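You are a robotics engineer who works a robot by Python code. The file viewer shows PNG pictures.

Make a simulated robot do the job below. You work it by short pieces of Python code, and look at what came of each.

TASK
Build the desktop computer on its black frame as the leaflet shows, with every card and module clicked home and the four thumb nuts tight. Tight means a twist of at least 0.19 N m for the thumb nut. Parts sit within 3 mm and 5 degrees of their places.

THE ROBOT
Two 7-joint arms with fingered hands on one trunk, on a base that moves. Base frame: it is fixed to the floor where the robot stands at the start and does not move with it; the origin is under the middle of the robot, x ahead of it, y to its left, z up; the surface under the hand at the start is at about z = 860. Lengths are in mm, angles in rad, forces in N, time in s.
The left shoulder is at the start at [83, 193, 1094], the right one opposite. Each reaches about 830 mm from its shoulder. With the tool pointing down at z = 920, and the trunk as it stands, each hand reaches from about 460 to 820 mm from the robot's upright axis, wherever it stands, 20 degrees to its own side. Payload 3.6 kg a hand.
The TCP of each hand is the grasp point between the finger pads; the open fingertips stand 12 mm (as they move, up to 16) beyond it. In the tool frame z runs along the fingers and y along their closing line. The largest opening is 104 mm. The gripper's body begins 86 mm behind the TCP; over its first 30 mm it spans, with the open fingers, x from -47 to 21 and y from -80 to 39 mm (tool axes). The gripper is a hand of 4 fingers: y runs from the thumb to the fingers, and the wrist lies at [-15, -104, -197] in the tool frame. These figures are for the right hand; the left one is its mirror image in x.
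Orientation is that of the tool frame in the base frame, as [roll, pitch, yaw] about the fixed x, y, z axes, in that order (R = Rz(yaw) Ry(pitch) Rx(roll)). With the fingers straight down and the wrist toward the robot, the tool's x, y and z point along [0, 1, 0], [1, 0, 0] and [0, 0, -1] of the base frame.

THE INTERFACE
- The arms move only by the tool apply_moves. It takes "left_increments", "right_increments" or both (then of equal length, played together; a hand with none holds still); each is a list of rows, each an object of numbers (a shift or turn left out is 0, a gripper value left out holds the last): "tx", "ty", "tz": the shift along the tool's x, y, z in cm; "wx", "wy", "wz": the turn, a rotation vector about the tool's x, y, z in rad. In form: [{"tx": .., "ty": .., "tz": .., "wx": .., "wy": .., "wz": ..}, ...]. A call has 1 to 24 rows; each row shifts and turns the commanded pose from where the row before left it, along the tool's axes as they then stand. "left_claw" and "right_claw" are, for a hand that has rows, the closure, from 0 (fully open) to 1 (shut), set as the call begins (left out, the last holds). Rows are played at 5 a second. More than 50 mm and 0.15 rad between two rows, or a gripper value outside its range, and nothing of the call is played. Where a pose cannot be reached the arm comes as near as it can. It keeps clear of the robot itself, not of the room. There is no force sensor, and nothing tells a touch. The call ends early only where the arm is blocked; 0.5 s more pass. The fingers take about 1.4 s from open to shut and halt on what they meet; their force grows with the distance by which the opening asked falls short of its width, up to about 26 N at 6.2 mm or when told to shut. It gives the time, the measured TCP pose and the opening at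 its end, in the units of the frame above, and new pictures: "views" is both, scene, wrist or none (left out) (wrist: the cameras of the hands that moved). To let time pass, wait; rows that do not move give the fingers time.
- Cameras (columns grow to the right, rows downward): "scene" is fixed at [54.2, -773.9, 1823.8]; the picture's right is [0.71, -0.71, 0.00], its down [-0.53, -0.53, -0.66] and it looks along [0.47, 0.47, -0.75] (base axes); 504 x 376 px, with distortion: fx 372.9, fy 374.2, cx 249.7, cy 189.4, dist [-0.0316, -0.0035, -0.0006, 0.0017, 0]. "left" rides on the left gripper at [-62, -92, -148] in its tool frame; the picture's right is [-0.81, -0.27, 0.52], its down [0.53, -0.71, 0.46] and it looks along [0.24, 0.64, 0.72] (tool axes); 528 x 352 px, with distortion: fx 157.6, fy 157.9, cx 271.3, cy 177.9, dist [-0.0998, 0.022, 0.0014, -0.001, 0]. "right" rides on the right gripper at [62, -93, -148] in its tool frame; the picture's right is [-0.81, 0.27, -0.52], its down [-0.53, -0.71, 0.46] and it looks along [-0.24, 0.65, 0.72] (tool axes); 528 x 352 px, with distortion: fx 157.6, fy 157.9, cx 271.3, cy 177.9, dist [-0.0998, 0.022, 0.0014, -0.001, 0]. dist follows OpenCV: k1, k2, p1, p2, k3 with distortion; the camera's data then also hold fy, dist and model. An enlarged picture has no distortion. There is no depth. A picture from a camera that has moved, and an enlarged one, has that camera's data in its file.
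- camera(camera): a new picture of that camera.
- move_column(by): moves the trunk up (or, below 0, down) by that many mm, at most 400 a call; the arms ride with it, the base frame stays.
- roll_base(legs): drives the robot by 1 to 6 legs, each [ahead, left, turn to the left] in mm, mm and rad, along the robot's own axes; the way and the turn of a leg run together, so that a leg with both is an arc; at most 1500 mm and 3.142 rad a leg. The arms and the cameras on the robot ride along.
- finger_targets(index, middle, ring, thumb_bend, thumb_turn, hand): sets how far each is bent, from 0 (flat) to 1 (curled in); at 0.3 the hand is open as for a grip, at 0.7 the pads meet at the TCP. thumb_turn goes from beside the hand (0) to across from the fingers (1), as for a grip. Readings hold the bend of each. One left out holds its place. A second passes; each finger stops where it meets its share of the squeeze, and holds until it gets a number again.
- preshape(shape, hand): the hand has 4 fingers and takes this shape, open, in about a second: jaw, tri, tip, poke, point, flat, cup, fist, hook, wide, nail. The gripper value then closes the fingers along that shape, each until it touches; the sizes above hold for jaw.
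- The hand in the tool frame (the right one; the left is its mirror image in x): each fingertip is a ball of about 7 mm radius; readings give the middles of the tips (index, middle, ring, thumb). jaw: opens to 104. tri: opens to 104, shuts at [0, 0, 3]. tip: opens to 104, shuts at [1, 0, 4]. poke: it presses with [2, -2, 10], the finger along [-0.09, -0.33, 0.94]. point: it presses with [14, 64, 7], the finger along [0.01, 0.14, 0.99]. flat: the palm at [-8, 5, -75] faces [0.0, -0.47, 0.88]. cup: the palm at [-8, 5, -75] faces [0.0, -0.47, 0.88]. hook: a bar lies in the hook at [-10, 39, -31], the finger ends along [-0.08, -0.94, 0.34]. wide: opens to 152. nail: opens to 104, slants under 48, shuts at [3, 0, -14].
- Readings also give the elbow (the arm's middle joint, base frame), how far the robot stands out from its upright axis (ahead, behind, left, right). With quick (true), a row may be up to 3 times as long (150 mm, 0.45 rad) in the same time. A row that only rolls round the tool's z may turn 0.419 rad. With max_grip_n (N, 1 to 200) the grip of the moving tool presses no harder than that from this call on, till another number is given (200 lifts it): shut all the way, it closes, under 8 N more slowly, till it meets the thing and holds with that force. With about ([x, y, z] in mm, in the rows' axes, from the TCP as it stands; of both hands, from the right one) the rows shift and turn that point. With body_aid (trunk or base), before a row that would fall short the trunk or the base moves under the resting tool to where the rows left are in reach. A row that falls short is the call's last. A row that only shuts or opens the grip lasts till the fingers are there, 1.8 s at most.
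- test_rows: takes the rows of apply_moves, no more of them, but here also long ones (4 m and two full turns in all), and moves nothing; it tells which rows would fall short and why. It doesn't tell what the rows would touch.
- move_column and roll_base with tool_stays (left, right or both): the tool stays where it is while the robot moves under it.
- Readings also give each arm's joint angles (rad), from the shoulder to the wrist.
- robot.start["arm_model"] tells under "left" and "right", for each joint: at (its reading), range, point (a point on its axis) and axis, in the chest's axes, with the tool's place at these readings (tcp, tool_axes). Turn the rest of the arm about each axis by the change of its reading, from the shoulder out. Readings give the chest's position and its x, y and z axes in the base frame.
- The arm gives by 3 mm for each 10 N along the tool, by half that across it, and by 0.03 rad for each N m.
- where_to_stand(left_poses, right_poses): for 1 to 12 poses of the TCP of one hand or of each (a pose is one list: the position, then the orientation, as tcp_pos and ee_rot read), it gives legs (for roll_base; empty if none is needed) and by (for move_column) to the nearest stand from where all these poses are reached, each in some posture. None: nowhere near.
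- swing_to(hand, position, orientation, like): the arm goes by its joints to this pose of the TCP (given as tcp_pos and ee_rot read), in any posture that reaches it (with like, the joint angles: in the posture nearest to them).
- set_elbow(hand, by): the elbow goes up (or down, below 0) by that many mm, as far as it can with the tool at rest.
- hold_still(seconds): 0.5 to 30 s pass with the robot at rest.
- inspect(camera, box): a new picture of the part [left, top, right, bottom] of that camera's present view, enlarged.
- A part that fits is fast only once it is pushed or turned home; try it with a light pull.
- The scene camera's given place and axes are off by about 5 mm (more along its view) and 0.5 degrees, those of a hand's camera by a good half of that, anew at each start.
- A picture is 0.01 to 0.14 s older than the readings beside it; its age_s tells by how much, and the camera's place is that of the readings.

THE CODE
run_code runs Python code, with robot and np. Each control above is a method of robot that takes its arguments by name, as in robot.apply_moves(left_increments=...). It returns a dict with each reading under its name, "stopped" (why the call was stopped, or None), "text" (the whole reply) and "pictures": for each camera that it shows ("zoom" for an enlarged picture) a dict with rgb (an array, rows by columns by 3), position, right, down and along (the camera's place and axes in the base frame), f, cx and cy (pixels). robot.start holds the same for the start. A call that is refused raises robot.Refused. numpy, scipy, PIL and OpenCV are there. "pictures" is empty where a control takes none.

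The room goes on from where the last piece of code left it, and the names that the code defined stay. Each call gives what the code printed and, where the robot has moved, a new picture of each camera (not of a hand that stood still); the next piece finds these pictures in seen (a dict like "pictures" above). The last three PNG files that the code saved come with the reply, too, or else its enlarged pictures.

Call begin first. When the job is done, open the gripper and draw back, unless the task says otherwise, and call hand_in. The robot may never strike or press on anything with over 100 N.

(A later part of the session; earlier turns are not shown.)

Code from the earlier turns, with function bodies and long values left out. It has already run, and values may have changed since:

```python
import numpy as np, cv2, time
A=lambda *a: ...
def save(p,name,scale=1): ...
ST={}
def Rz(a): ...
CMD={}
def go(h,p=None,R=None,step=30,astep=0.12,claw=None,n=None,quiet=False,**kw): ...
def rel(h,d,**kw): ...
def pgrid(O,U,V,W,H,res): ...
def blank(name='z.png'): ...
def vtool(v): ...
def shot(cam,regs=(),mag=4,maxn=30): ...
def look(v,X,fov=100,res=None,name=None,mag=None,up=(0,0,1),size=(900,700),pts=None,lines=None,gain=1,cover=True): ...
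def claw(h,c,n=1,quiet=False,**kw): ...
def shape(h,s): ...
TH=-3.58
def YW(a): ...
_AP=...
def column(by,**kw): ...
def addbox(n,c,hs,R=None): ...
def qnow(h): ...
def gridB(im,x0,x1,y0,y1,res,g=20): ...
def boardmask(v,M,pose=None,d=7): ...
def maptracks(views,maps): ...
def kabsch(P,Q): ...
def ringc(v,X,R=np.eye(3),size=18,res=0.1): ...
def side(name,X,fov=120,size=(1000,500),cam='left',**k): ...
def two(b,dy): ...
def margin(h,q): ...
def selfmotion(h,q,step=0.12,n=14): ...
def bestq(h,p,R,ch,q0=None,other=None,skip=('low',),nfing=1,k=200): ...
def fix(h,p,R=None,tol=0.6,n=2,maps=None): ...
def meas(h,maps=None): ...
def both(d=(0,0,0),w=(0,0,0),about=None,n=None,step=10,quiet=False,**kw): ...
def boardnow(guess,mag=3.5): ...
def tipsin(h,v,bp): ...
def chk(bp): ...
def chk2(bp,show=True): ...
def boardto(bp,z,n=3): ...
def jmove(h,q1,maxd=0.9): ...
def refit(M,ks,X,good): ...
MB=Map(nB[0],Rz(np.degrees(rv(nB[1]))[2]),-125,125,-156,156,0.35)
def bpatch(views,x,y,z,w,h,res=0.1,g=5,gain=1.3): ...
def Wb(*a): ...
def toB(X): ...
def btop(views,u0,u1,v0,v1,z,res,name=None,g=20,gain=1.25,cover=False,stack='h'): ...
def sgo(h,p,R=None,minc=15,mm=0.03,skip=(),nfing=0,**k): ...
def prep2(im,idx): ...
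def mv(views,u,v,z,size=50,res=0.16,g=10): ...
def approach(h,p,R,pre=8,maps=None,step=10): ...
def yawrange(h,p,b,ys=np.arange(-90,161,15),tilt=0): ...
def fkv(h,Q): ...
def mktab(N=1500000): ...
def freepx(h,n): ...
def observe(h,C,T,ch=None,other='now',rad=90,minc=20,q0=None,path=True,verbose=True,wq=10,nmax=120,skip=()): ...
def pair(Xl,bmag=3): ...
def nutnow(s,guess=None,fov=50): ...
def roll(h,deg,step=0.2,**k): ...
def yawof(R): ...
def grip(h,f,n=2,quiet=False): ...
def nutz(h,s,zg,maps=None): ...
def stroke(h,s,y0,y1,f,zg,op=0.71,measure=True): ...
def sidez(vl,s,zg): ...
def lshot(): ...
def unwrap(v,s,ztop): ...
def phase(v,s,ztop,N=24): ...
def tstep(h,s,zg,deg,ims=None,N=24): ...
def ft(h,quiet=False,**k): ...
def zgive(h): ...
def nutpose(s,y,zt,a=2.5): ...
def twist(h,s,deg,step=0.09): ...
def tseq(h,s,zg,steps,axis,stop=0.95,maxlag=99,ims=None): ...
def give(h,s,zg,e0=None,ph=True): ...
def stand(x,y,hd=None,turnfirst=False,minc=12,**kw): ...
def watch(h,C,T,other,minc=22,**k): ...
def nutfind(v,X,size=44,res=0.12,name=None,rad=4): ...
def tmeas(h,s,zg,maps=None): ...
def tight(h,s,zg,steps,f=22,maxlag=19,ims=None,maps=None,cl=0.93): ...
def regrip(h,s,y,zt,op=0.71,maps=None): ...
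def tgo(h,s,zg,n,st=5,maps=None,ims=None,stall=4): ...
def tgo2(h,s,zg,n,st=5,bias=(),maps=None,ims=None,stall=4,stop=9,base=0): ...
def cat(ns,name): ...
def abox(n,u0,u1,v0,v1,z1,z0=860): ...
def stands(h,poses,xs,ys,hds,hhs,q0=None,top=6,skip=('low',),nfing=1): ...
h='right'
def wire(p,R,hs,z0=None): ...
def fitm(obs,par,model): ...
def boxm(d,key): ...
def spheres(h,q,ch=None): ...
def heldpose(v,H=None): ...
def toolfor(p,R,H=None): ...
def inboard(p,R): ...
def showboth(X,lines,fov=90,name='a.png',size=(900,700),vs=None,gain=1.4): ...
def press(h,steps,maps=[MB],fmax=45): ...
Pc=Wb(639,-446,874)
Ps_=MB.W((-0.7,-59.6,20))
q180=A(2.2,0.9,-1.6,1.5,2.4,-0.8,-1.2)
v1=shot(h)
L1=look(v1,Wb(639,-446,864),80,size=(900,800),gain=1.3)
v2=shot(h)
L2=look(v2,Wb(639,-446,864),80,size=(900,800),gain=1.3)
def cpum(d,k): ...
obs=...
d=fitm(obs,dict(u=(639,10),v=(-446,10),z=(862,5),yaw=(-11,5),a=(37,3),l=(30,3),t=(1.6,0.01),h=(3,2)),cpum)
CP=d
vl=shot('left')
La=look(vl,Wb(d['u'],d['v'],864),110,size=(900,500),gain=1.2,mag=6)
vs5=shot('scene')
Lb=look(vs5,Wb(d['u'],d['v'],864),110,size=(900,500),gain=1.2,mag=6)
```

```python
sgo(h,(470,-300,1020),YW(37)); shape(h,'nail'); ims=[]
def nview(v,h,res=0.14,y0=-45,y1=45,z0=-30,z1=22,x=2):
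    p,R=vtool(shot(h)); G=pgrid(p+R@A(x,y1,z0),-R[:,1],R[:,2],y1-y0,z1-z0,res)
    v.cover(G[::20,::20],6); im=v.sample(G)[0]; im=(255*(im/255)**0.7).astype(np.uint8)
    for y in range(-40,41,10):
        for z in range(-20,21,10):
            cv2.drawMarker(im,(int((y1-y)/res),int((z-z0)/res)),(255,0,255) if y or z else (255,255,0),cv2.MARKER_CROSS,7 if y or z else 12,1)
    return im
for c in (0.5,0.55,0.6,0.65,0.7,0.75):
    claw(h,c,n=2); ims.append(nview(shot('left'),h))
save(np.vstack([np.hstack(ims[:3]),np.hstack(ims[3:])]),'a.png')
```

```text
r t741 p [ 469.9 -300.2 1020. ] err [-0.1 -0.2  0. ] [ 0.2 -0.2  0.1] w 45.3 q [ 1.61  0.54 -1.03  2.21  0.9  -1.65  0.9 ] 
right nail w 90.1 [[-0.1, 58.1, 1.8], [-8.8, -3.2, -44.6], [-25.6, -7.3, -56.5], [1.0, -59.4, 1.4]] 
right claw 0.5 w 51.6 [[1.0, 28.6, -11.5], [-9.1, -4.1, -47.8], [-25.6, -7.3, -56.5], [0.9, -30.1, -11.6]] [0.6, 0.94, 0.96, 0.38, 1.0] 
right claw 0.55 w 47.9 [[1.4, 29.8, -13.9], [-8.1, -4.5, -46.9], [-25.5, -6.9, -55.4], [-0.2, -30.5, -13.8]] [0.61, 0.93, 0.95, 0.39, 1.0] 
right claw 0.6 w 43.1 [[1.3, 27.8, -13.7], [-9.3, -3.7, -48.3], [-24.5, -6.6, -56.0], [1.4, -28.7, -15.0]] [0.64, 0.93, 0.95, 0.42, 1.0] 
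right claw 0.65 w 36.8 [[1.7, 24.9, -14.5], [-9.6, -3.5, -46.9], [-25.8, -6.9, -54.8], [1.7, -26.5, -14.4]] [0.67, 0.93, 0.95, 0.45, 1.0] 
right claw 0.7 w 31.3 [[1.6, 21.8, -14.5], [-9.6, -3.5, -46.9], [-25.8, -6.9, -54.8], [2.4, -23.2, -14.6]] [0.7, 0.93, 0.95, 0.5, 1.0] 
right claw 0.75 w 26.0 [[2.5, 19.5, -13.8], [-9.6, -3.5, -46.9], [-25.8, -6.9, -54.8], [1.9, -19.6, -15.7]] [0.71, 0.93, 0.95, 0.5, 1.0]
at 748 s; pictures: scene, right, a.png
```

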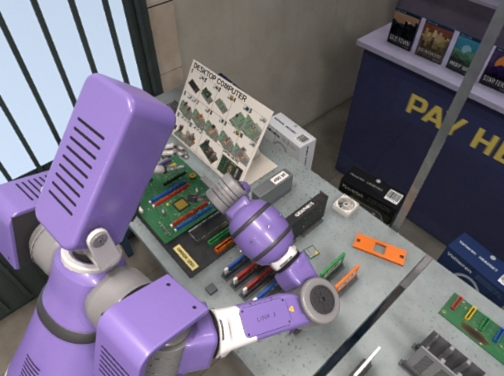

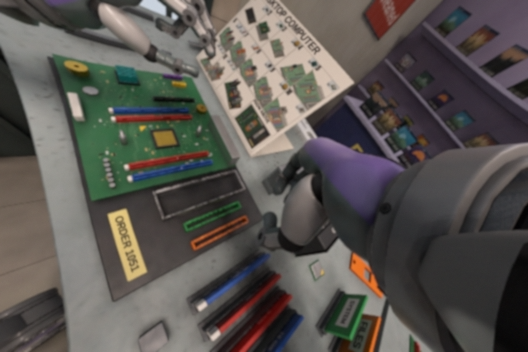

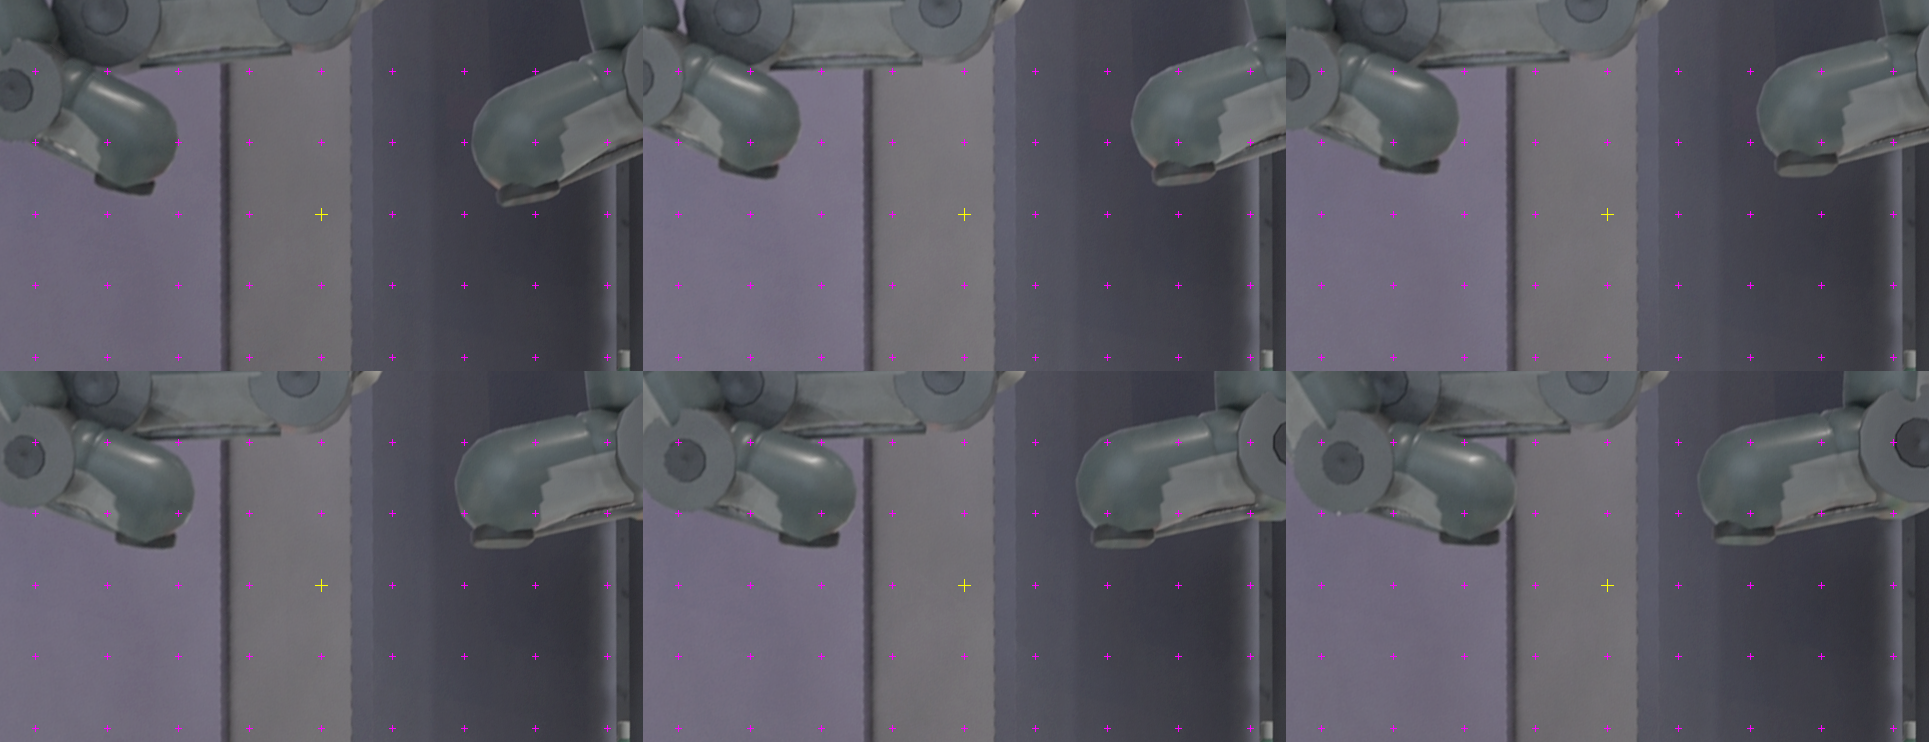

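```python
claw(h,0.6,n=2); claw(h,0.71,n=2); im=nview(shot('left'),h,res=0.18,y0=-85,y1=85,z0=-70,z1=10)
sgo(h,Wb(630,-447,1010),YW(-11.3))
Rg=YW(CP['yaw']); pC=Wb(CP['u'],CP['v'],859.5); RC=Rz(TH+CP['yaw']); Pg=pC+A(0,0,1.6-5.5)-Rg@A(2,-0.3,0)
sgo(h,Pg+A(0,0,90),Rg); sgo(h,Pg+A(0,0,25),Rg,skip=('low','table'),step=20); fix(h,Pg+A(0,0,25),Rg,n=1)
v3=shot(h); cw=lambda p,R: wire(p,R,(18.63,18.63,1.6),0)[1:2]+wire(p,R,(15.08,15.08,4.6),0)[1:2]
L3=look(v3,pC+A(0,0,10),110,size=(900,700),gain=1.3); save(im,'a.png'); L3.save('b.png',lines=cw(pC,RC))
```

```text
right claw 0.6 w 41.3 [[1.3, 28.2, -13.8], [-9.6, -3.5, -46.9], [-25.8, -6.9, -54.8], [0.6, -28.7, -14.5]] [0.63, 0.93, 0.95, 0.42, 1.0] 
right claw 0.71 w 31.6 [[2.1, 21.7, -13.9], [-9.6, -3.5, -46.9], [-25.8, -6.9, -54.8], [2.5, -23.9, -14.5]] [0.7, 0.93, 0.95, 0.5, 1.0] 
r t752 p [ 599.4 -487.1 1008.4] err [-1.5 -1.6 -1.6] [ 0.  -0.2 -0.2] w 31.8 q [ 1.57  0.78 -0.95  1.92  0.72 -1.74  1.17] 
r t754 p [ 611.7 -488.4  945.6] err [0.  0.4 0. ] [ 0.  -0.  -0.2] w 31.8 q [ 1.46  0.78 -0.99  1.85  0.61 -1.6   1.18] 
r t756 p [ 612.  -489.9  880.5] err [ 0.3 -1.1 -0.1] [ 0.  -0.2 -0.2] w 31.8 q [ 1.36  0.78 -1.05  1.8   0.52 -1.46  1.22] 
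fix right [-1.04  0.26  0.37] [-0.06 -0.1  -0.06] q [ 1.36  0.77 -1.05  1.8   0.52 -1.46  1.22]
at 756 s; pictures: scene, right, a.png, b.png
```

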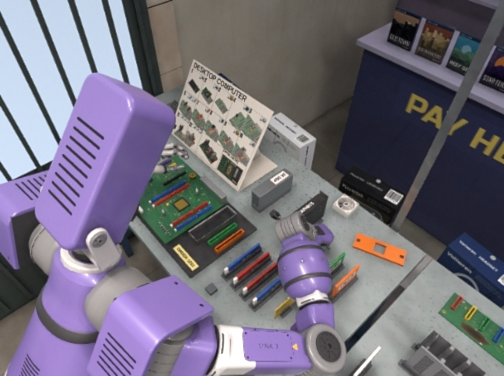

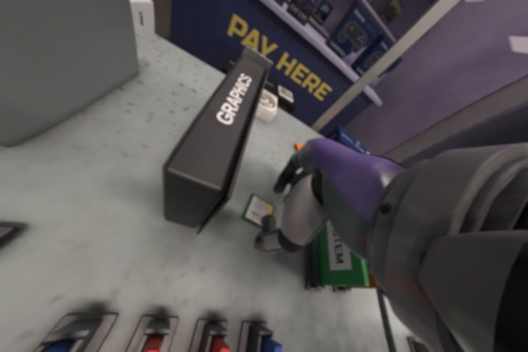

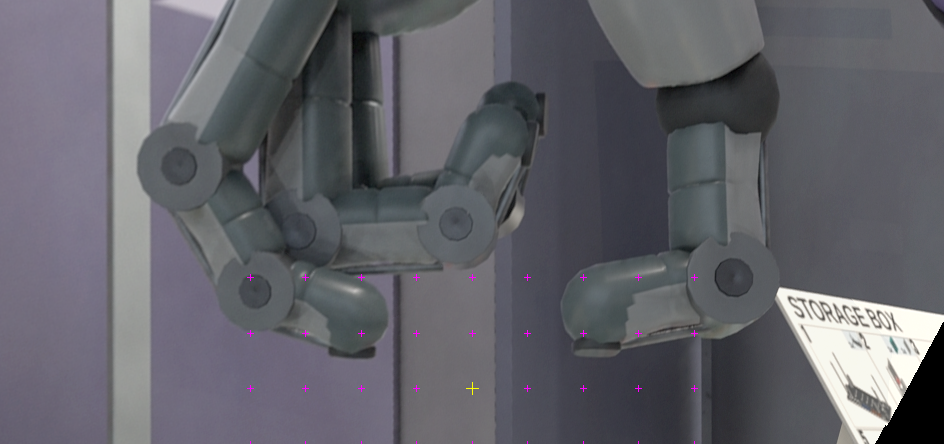

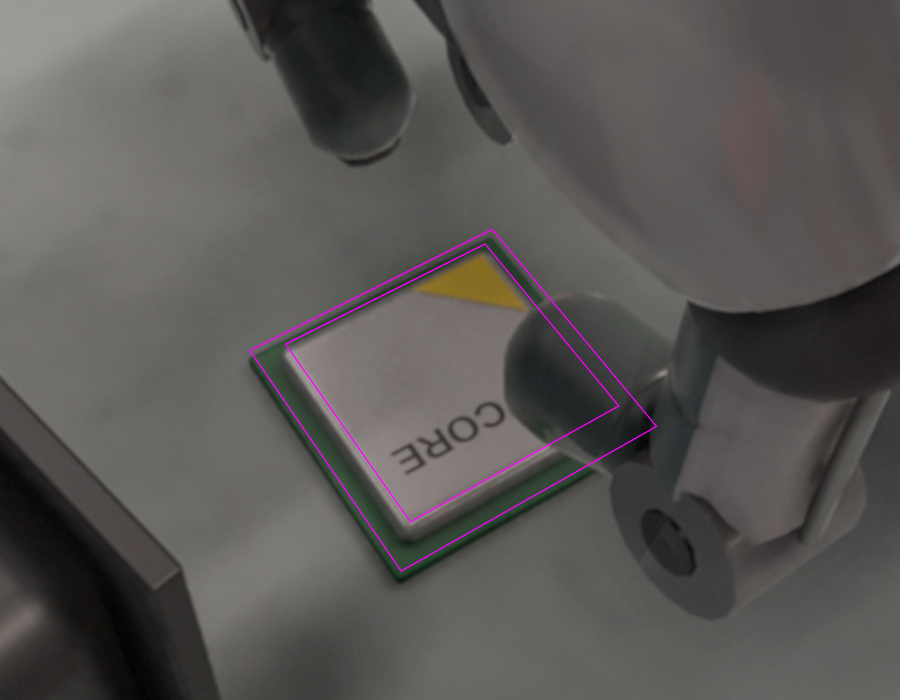

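```python
obs3=[(L3.o(249,358),(1,1,1)),(L3.o(492,234),(1,-1,1)),(L3.o(399,579),(-1,1,1)),(L3.o(283,352),(1,1,2)),(L3.o(484,249),(1,-1,2)),(L3.o(408,530),(-1,1,2))]
d=fitm(obs3+obs[:8],dict(u=(639,10),v=(-446,10),z=(859.3,0.5),yaw=(-11,5),a=(37.26,0.1),l=(30.17,0.1),t=(1.6,0.01),h=(3,.1)),cpum); CP=d
Rg=YW(CP['yaw']); pC=Wb(CP['u'],CP['v'],CP['z']); RC=Rz(TH+CP['yaw']); Pg=pC+A(0,0,1.6-5.5)-Rg@A(2,-0.4,0)
rel(h,(0,0,-20),step=5); fix(h,Pg+A(0,0,4),Rg,n=2,tol=0.5); rel(h,(0,0,-3),step=2)
v4=shot(h); print(vtool(v4)[0]-Pg); L4=look(v4,pC+A(0,0,5),80,size=(900,700),gain=1.4)
vl=shot('left'); La=look(vl,pC+A(0,0,8),90,size=(900,700),gain=1.2,mag=6)
save(np.hstack([La.im,L4.draw(lines=cw(pC,RC))]),'a.png'); blank('b.png')
```

```text
u=641.53(0.22) v=-447.78(0.16) z=857.88(0.49) yaw=-11.17(0.20) a=37.32(0.09) l=30.23(0.09) t=1.60(0.01) h=2.98(0.10) | res [0.45 0.32 0.62 0.5  0.22 0.59 0.23 0.34 0.09 0.4  0.09 0.22 0.48 0.5 ]
r t757 p [ 612.3 -488.6  861.5] err [ 0.2 -0.7  1.3] [-0.  -0.3 -0.3] w 31.8 q [ 1.32  0.76 -1.06  1.77  0.48 -1.42  1.23] 
fix right [-0.14  1.11 -0.44] [0.13 0.19 0.12] q [ 1.32  0.76 -1.06  1.76  0.49 -1.41  1.22]
r t759 p [ 611.7 -487.2  855.2] err [-1.4  0.2  0.8] [ 0.2  0.  -0.2] w 31.8 q [ 1.32  0.76 -1.06  1.76  0.48 -1.41  1.23] 
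[-0.552  1.606  1.288]
at 759 s; pictures: scene, right, a.png, b.png
```

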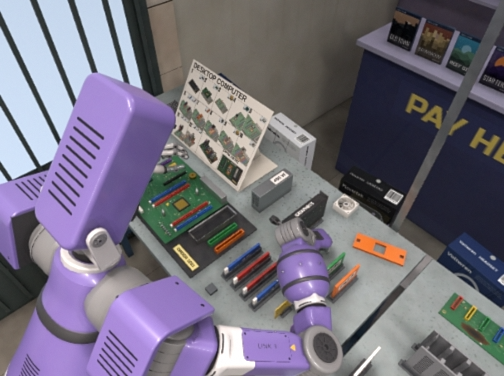

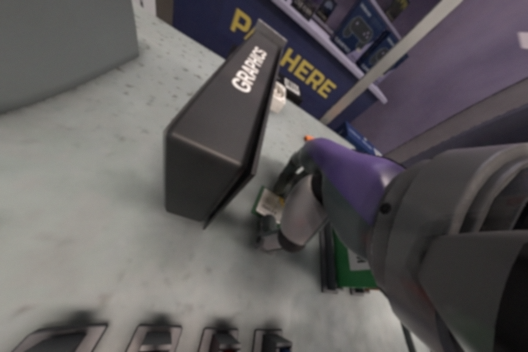

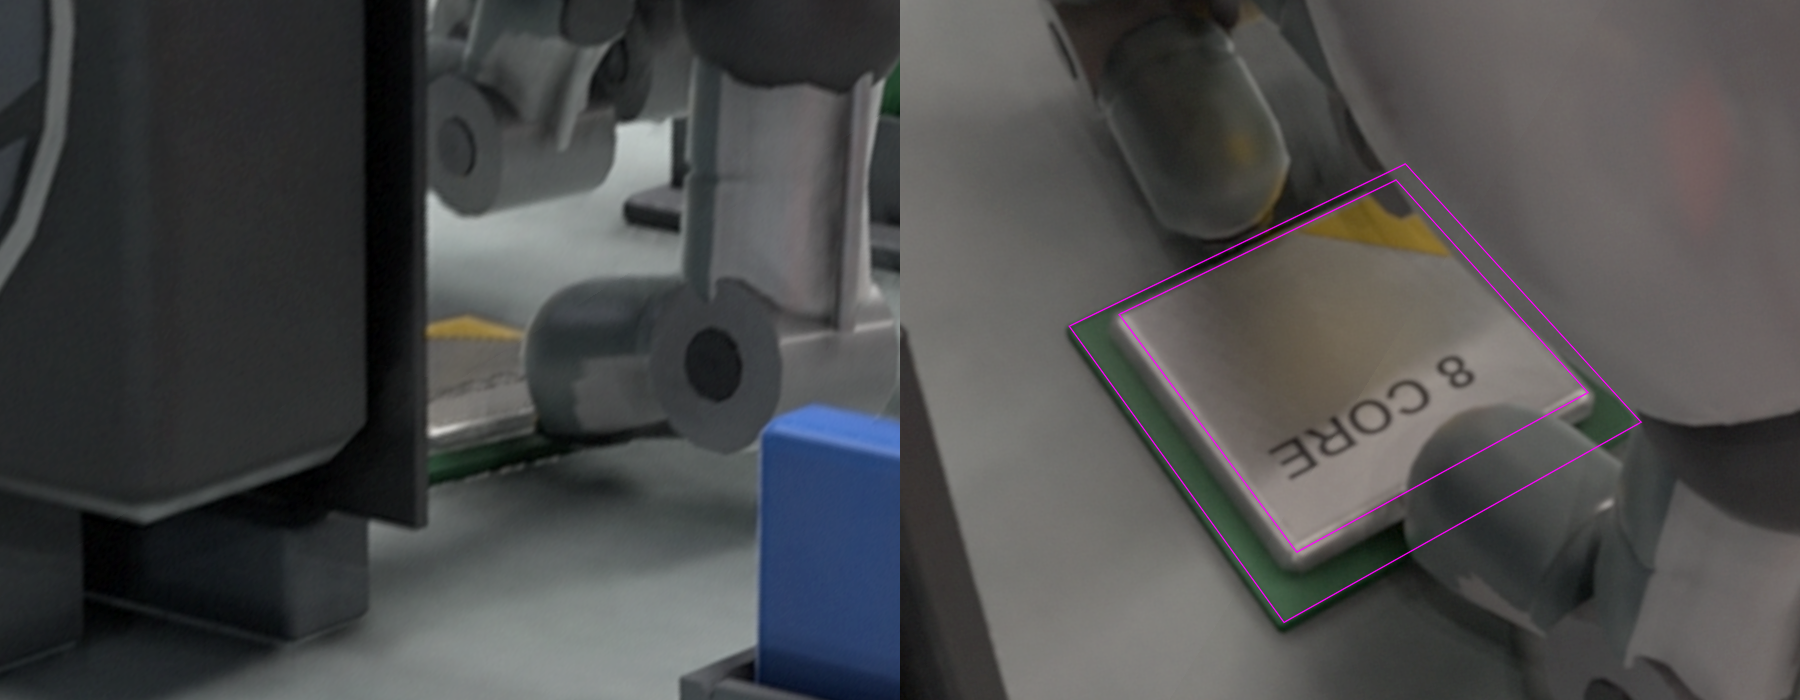

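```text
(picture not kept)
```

```python
rel(h,(0,0,-1.0)); grip(h,6); pg,Rgm=meas(h); print(pg-Pg)
rel(h,(0,0,16),step=4)
HELD=(Rgm.T@(pC-pg),Rgm.T@RC)
v4=shot(h); ph,Rh=heldpose(v4); L4=look(v4,ph+A(0,0,5),80,size=(900,700),gain=1.4)
vl=shot('left'); La=look(vl,ph+A(0,0,3),90,size=(900,700),gain=1.2,mag=6)
save(np.hstack([La.im,L4.draw(lines=cw(ph,Rh))]),'a.png'); print(ST['right_fingertips'])
```

```text
r t759 p [ 611.6 -487.2  855.2] err [-1.5  0.2  1.8] [ 0.2  0.  -0.2] w 31.8 q [ 1.32  0.76 -1.06  1.76  0.48 -1.41  1.23] 
right claw 1.0 w 27.1 [[2.4, 20.9, -14.5], [-10.0, -2.6, -58.4], [-24.8, -6.4, -65.2], [2.4, -22.5, -14.6]] [0.71, 1.0, 1.0, 0.5, 1.0] 
[-0.43   1.594  1.726]
r t762 p [ 613.5 -487.2  869.5] err [0.4 0.2 0.1] [ 0.2  0.  -0.2] w 25.8 q [ 1.36  0.77 -1.07  1.78  0.52 -1.43  1.23] 
[[3.3, 20.3, -13.8], [-10.0, -2.6, -58.4], [-25.2, -3.6, -65.7], [2.4, -22.5, -14.6]]
at 762 s; pictures: scene, right, a.png
```

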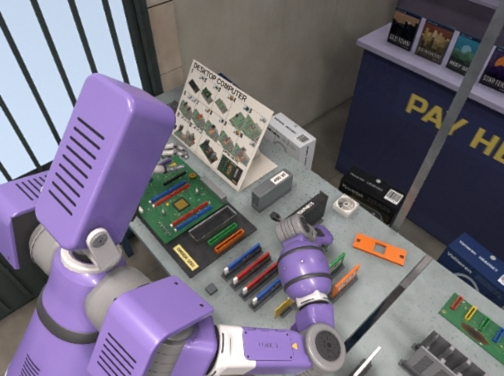

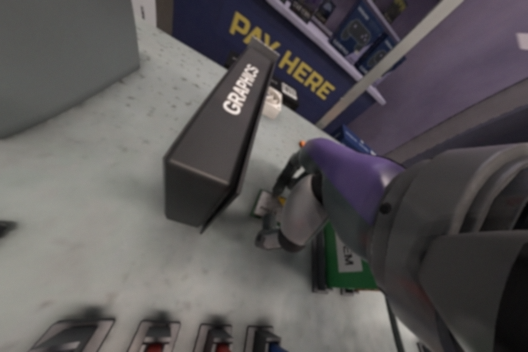

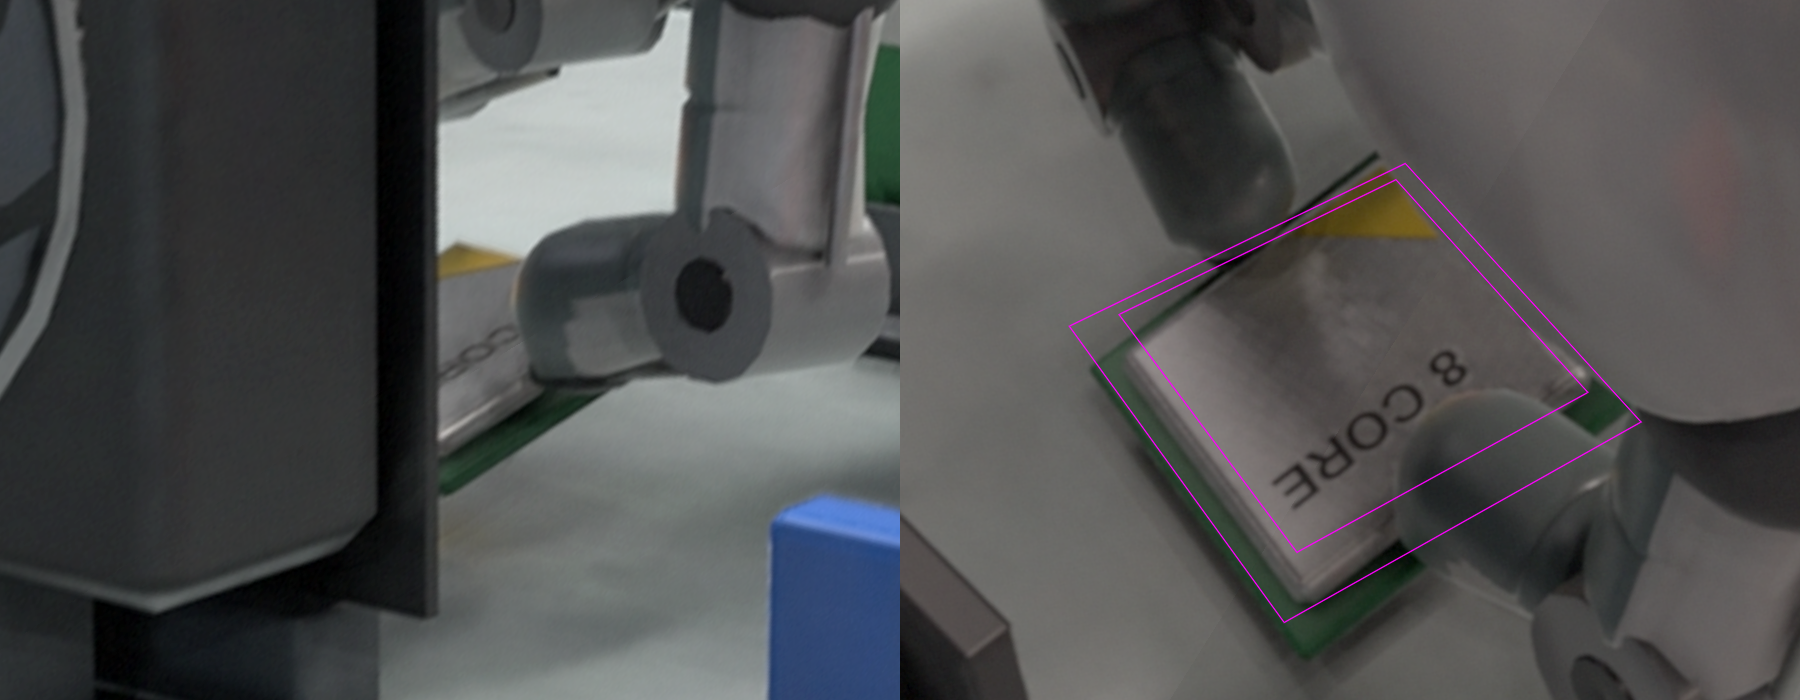

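```python
rel(h,(0,0,-16),step=3); rel(h,(0,0,-3.5),step=2)
v4=shot(h); pg,Rgm=vtool(v4); print(pg-Pg, pg-CMD[h][0]); L4=look(v4,pC+A(0,0,5),80,size=(900,700),gain=1.4)
vl=shot('left'); La=look(vl,pC+A(0,0,3),90,size=(900,700),gain=1.2,mag=6)
save(np.hstack([La.im,L4.draw(lines=cw(pC,RC))]),'a.png'); print(ST['right_fingertips'])
```

```text
r t764 p [ 612.3 -487.9  857.4] err [-0.8 -0.5  4. ] [ 0.2 -0.2 -0.1] w 0.1 q [ 1.34  0.76 -1.08  1.76  0.49 -1.4   1.24] 
r t765 p [ 613.9 -487.9  856.1] err [ 0.8 -0.5  6.2] [ 0.2 -0.5 -0.1] w 0.1 q [ 1.33  0.76 -1.08  1.76  0.48 -1.4   1.24] 
[1.226 0.668 2.529] [ 0.331 -0.92   6.637]
[[5.7, 3.4, -15.4], [-9.2, -4.1, -52.3], [-25.6, -7.3, -60.4], [3.5, -6.9, -15.7]]
at 765 s; pictures: scene, right, a.png
```

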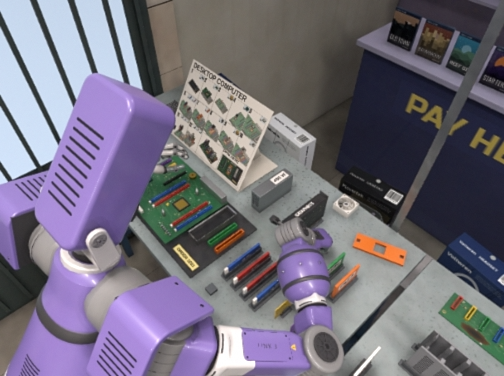

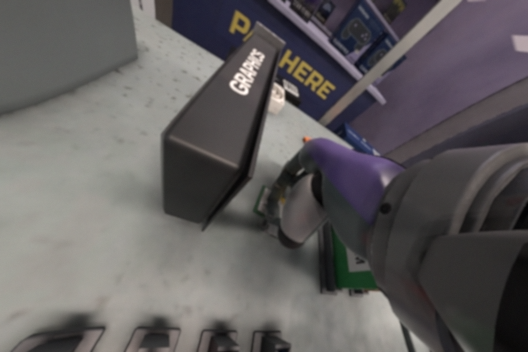

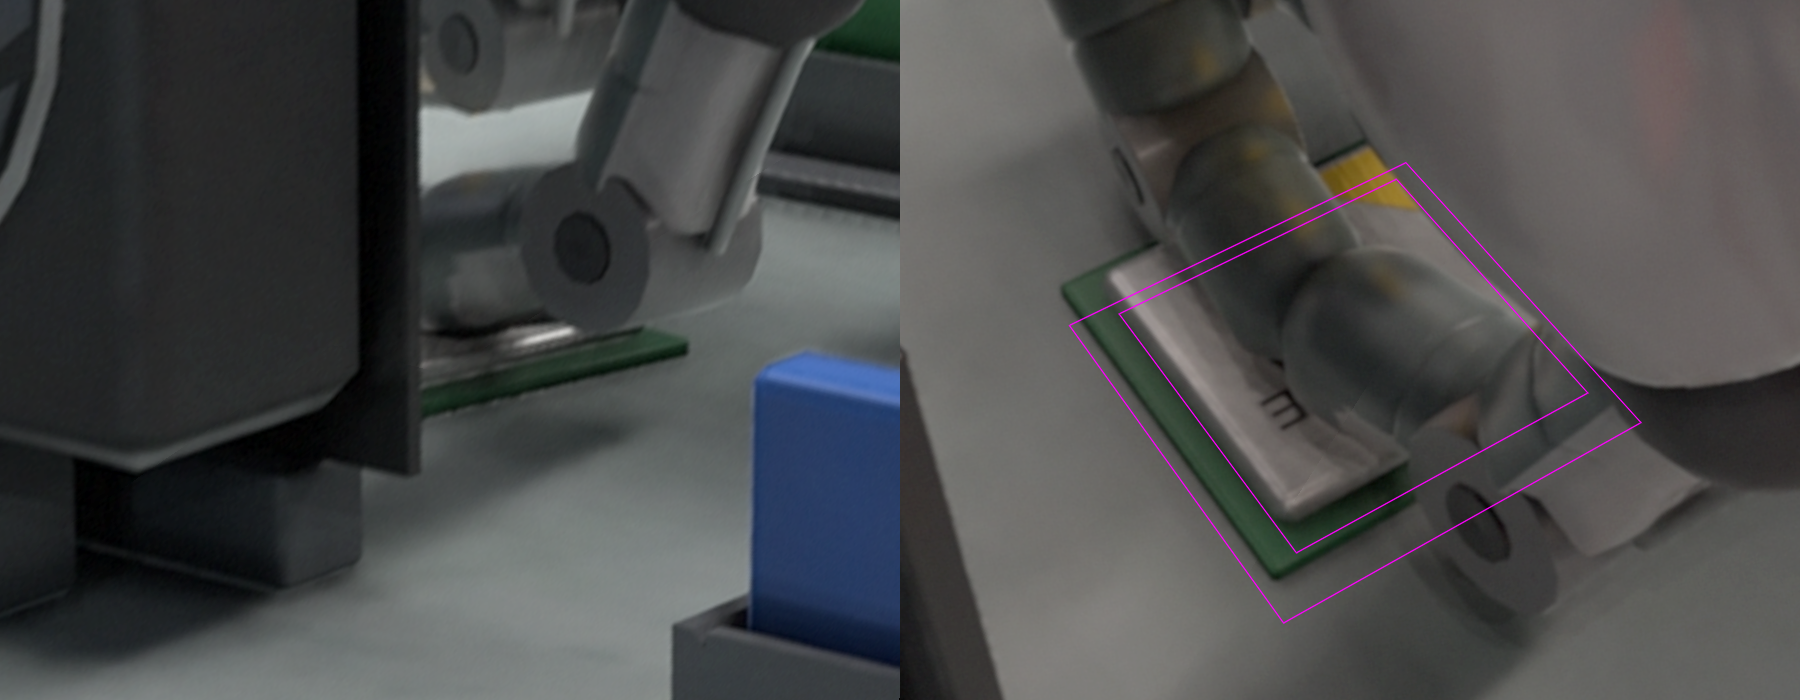

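```python
rel(h,(0,0,30),step=6); claw(h,0.55,n=3,max_grip_n=200); claw(h,0.72,n=3)
v3=shot(h); L3=look(v3,pC+A(0,0,3),80,size=(900,800),gain=1.4); L3.save('a.png'); print(vtool(v3)[0]-pC)
```

```text
r t766 p [ 612.  -487.4  881.9] err [-1.1  0.   2. ] [-0.1  0.1 -0. ] w 0.1 q [ 1.37  0.77 -1.05  1.79  0.52 -1.46  1.22] 
right claw 0.55 w 46.7 [[1.3, 31.5, -14.0], [-10.1, -4.3, -46.9], [-25.0, -7.1, -55.2], [1.3, -30.9, -13.7]] [0.61, 0.93, 0.95, 0.39, 1.0] 
right claw 0.72 w 29.4 [[1.7, 21.9, -13.9], [-10.1, -4.3, -46.9], [-25.3, -6.8, -54.9], [2.0, -24.5, -15.2]] [0.7, 0.93, 0.95, 0.5, 1.0] 
[-0.181 -0.424 23.074]
at 770 s; pictures: scene, right, a.png
```

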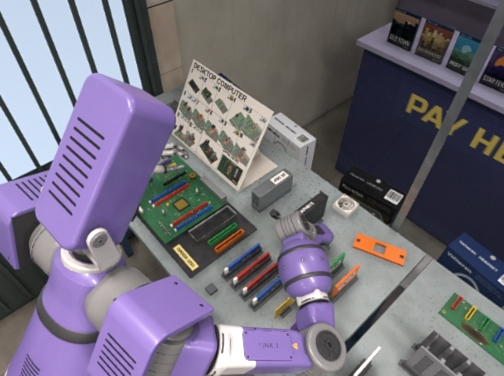

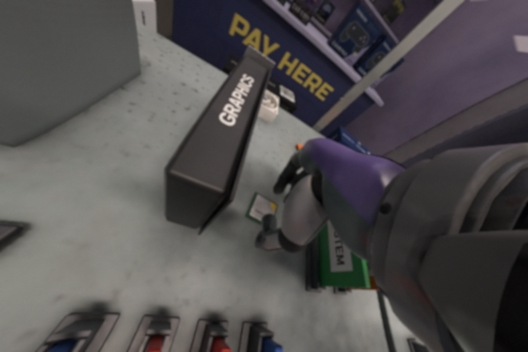

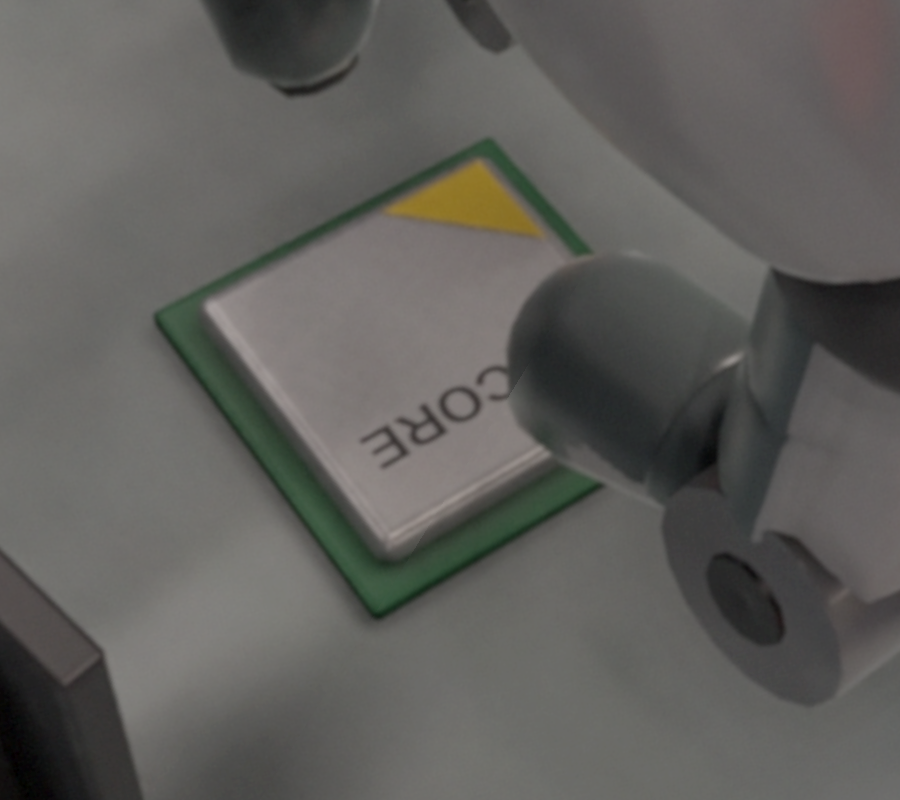

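```python
obs3=[(L3.o(154,316),(1,1,1)),(L3.o(489,138),(1,-1,1)),(L3.o(379,616),(-1,1,1)),(L3.o(203,299),(1,1,2)),(L3.o(481,157),(1,-1,2)),(L3.o(393,546),(-1,1,2))]
d=fitm(obs3,dict(u=(639,10),v=(-446,10),z=(858.1,0.05),yaw=(-11,5),a=(37.3,0.1),l=(30.2,0.1),t=(1.6,0.01),h=(3,.1)),cpum); CP=d
p,R=vtool(v3); print('nail',[ (R.T@(L3.onz(*c,p[2]+6.3)-p)).round(1) for c in [(272,91),(300,96),(335,84),(358,60)]])
Rg=YW(CP['yaw']); pC=Wb(CP['u'],CP['v'],CP['z']); RC=Rz(TH+CP['yaw']); Pg=pC+A(0,0,1.6-5.6)-Rg@A(2,-0.6,0)
go(h,CMD[h][0]+(Pg+A(0,0,8)-p),Rg,step=6); fix(h,Pg+A(0,0,6),Rg,n=2,tol=0.5); rel(h,(0,0,-7),step=2)
v4=shot(h); p,R=vtool(v4); print(R.T@(p-Pg),ST['right_fingertips']); L4=look(v4,pC+A(0,0,5),80,size=(900,700),gain=1.4)
vl=shot('left'); La=look(vl,pC+A(0,0,8),90,size=(900,700),gain=1.2,mag=6)
save(np.hstack([La.im,L4.draw(lines=cw(pC,RC))]),'a.png')
```

```text
u=645.89(0.13) v=-450.62(0.13) z=858.10(0.05) yaw=-10.35(0.28) a=37.32(0.09) l=30.23(0.09) t=1.60(0.01) h=3.04(0.10) | res [0.14 0.05 0.19 0.52 0.07 0.25]
nail [array([ 5.3, 19.1, -6.4]), array([ 3.7, 17.3, -6.4]), array([ 0.6, 16.8, -6.4]), array([-2.4, 18. , -6.4])]
r t771 p [ 617.1 -491.8  860.6] err [-0.4  0.4 -0.4] [-0.1  0.2 -0.2] w 29.4 q [ 1.34  0.77 -1.06  1.75  0.51 -1.4   1.2 ] 
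fix right [-0.6   0.37 -0.83] [-0.12  0.19  0.37] q [ 1.33  0.77 -1.06  1.75  0.5  -1.39  1.2 ]
r t773 p [ 615.8 -492.4  856.1] err [-0.6 -1.2  4.1] [-0.3 -0.2 -0. ] w 29.8 q [ 1.33  0.76 -1.06  1.74  0.5  -1.38  1.2 ] 
[ 0.145 -0.421 -2.193] [[1.7, 21.9, -13.9], [-10.1, -4.3, -46.9], [-25.3, -6.8, -54.9], [1.8, -22.7, -15.6]]
at 773 s; pictures: scene, right, a.png
```

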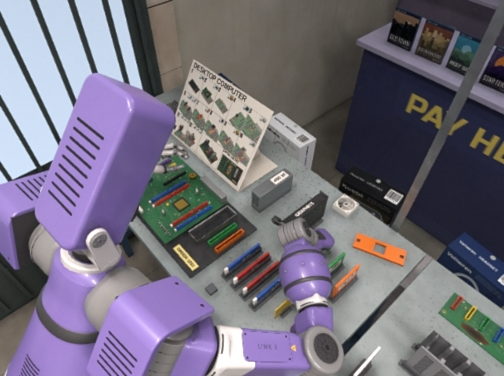

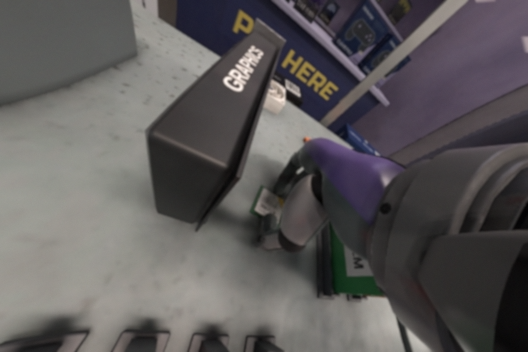

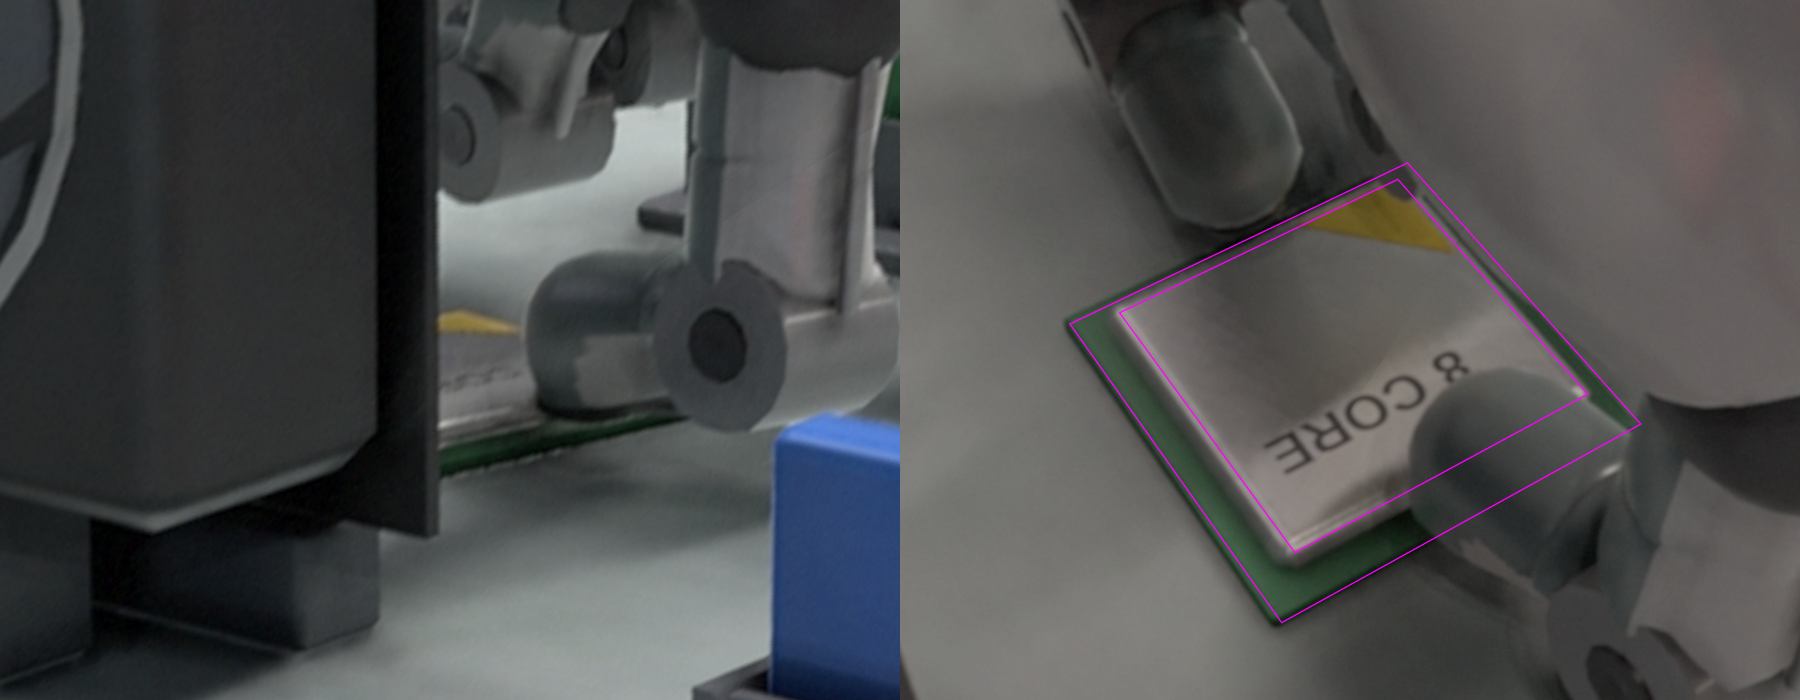

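```python
rel(h,(0,0,9),step=3); claw(h,0.675,n=3)
fix(h,Pg+A(0,0,5),Rg,n=2,tol=0.5); rel(h,(0,0,-6),step=2)
v4=shot(h); p,R=vtool(v4); print(R.T@(p-Pg),ST['right_fingertips'],ST['right_width']); L4=look(v4,pC+A(0,0,5),80,size=(900,700),gain=1.4)
vl=shot('left'); La=look(vl,pC+A(0,0,8),90,size=(900,700),gain=1.2,mag=6)
save(np.hstack([La.im,L4.draw(lines=cw(pC,RC))]),'a.png')
```

```text
r t774 p [ 614.9 -490.5  862.4] err [-1.5  0.7  1.4] [-0.3 -0.2 -0. ] w 28.9 q [ 1.34  0.77 -1.06  1.75  0.51 -1.4   1.19] 
right claw 0.675 w 33.7 [[1.7, 23.8, -14.8], [-10.1, -4.3, -46.9], [-25.3, -6.8, -54.9], [1.7, -24.9, -15.0]] [0.69, 0.93, 0.95, 0.49, 1.0] 
fix right [-0.75 -0.16 -0.38] [-0.06  0.19 -0.1 ] q [ 1.35  0.77 -1.08  1.75  0.51 -1.39  1.22]
r t777 p [ 615.4 -493.7  853.9] err [-0.8 -1.4  2.5] [-0.1 -0.3 -0.4] w 33.8 q [ 1.34  0.77 -1.09  1.74  0.5  -1.38  1.22] 
[-0.992 -0.33  -0.068] [[1.7, 23.8, -14.8], [-10.1, -4.3, -46.9], [-25.3, -6.8, -54.9], [1.3, -24.9, -15.7]] 33.8
at 777 s; pictures: scene, right, a.png
```

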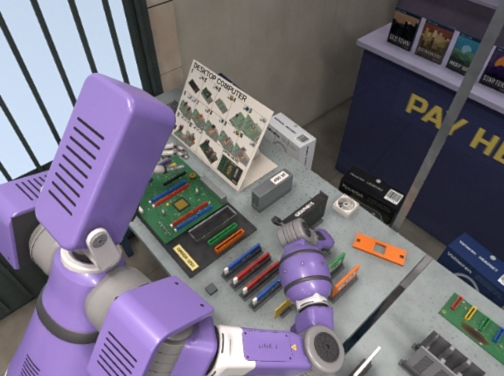

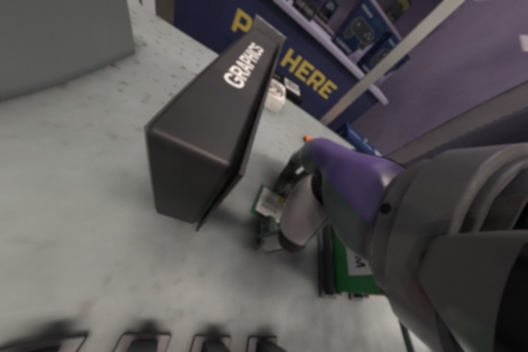

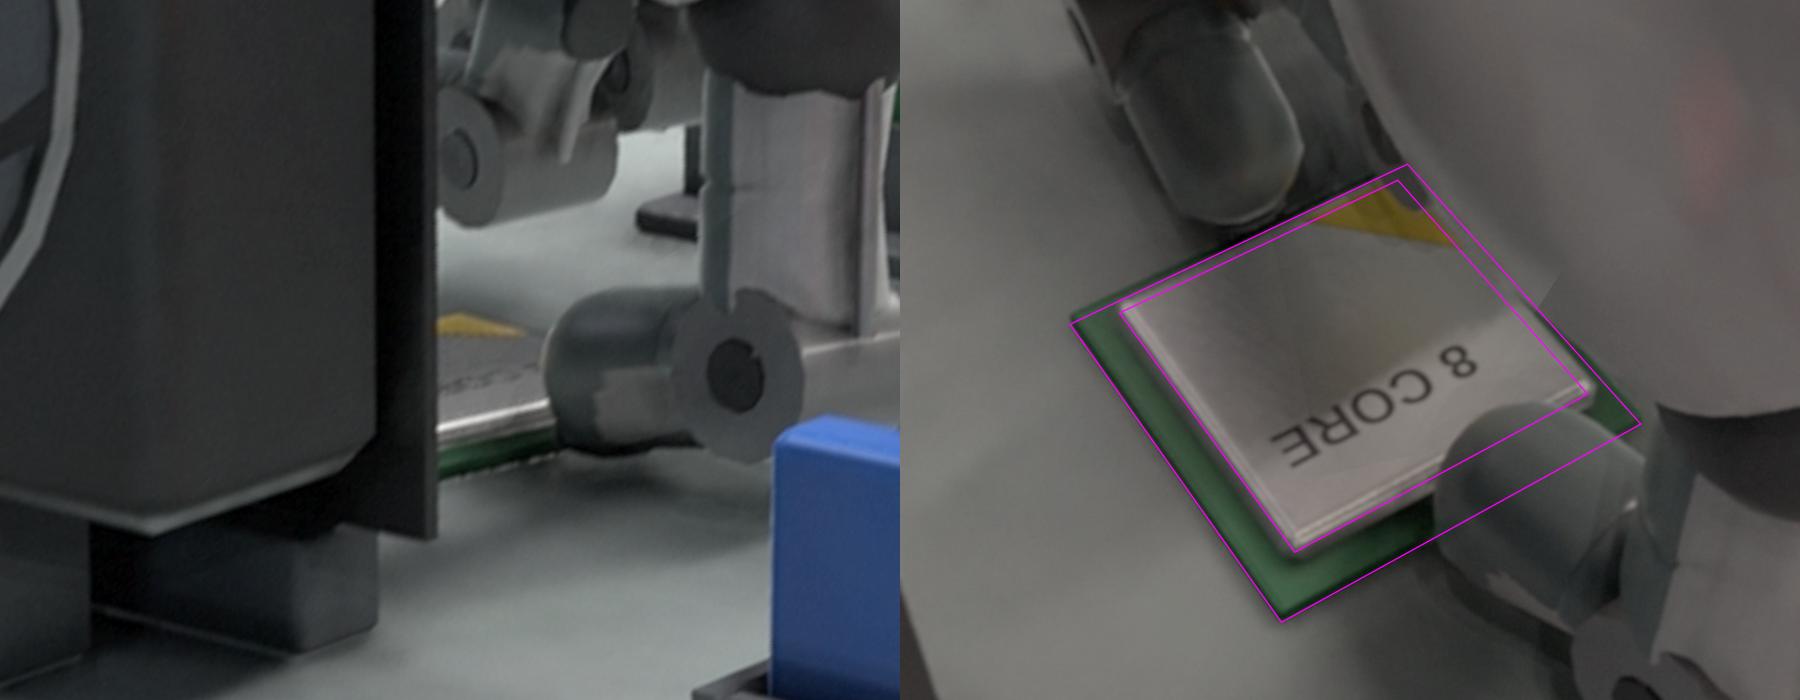

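```python
grip(h,8); pg,Rgm=meas(h); print(Rg.T@(pg-Pg))
rel(h,(0,0,12),step=4)
HELD=(Rgm.T@(pC-pg),Rgm.T@RC)
v4=shot(h); ph,Rh=heldpose(v4); L4=look(v4,ph+A(0,0,5),80,size=(900,700),gain=1.4)
vl=shot('left'); La=look(vl,ph+A(0,0,3),90,size=(900,700),gain=1.2,mag=6)
save(np.hstack([La.im,L4.draw(lines=cw(ph,Rh))]),'a.png'); print(ST['right_fingertips'])
```

```text
right claw 1.0 w 30.1 [[2.0, 22.6, -12.6], [-8.8, -3.5, -57.5], [-25.2, -5.6, -65.4], [2.3, -22.9, -15.0]] [0.7, 1.0, 1.0, 0.5, 1.0] 
[-1.027  0.119 -0.444]
r t780 p [ 616.6 -492.8  865. ] err [ 0.4 -0.5  1.6] [-0.1 -0.3 -0.4] w 29.1 q [ 1.35  0.78 -1.07  1.76  0.52 -1.4   1.21] 
[[2.7, 20.3, -13.9], [-9.4, -1.6, -57.9], [-24.8, -4.2, -65.7], [2.3, -22.9, -15.0]]
at 780 s; pictures: scene, right, a.png
```

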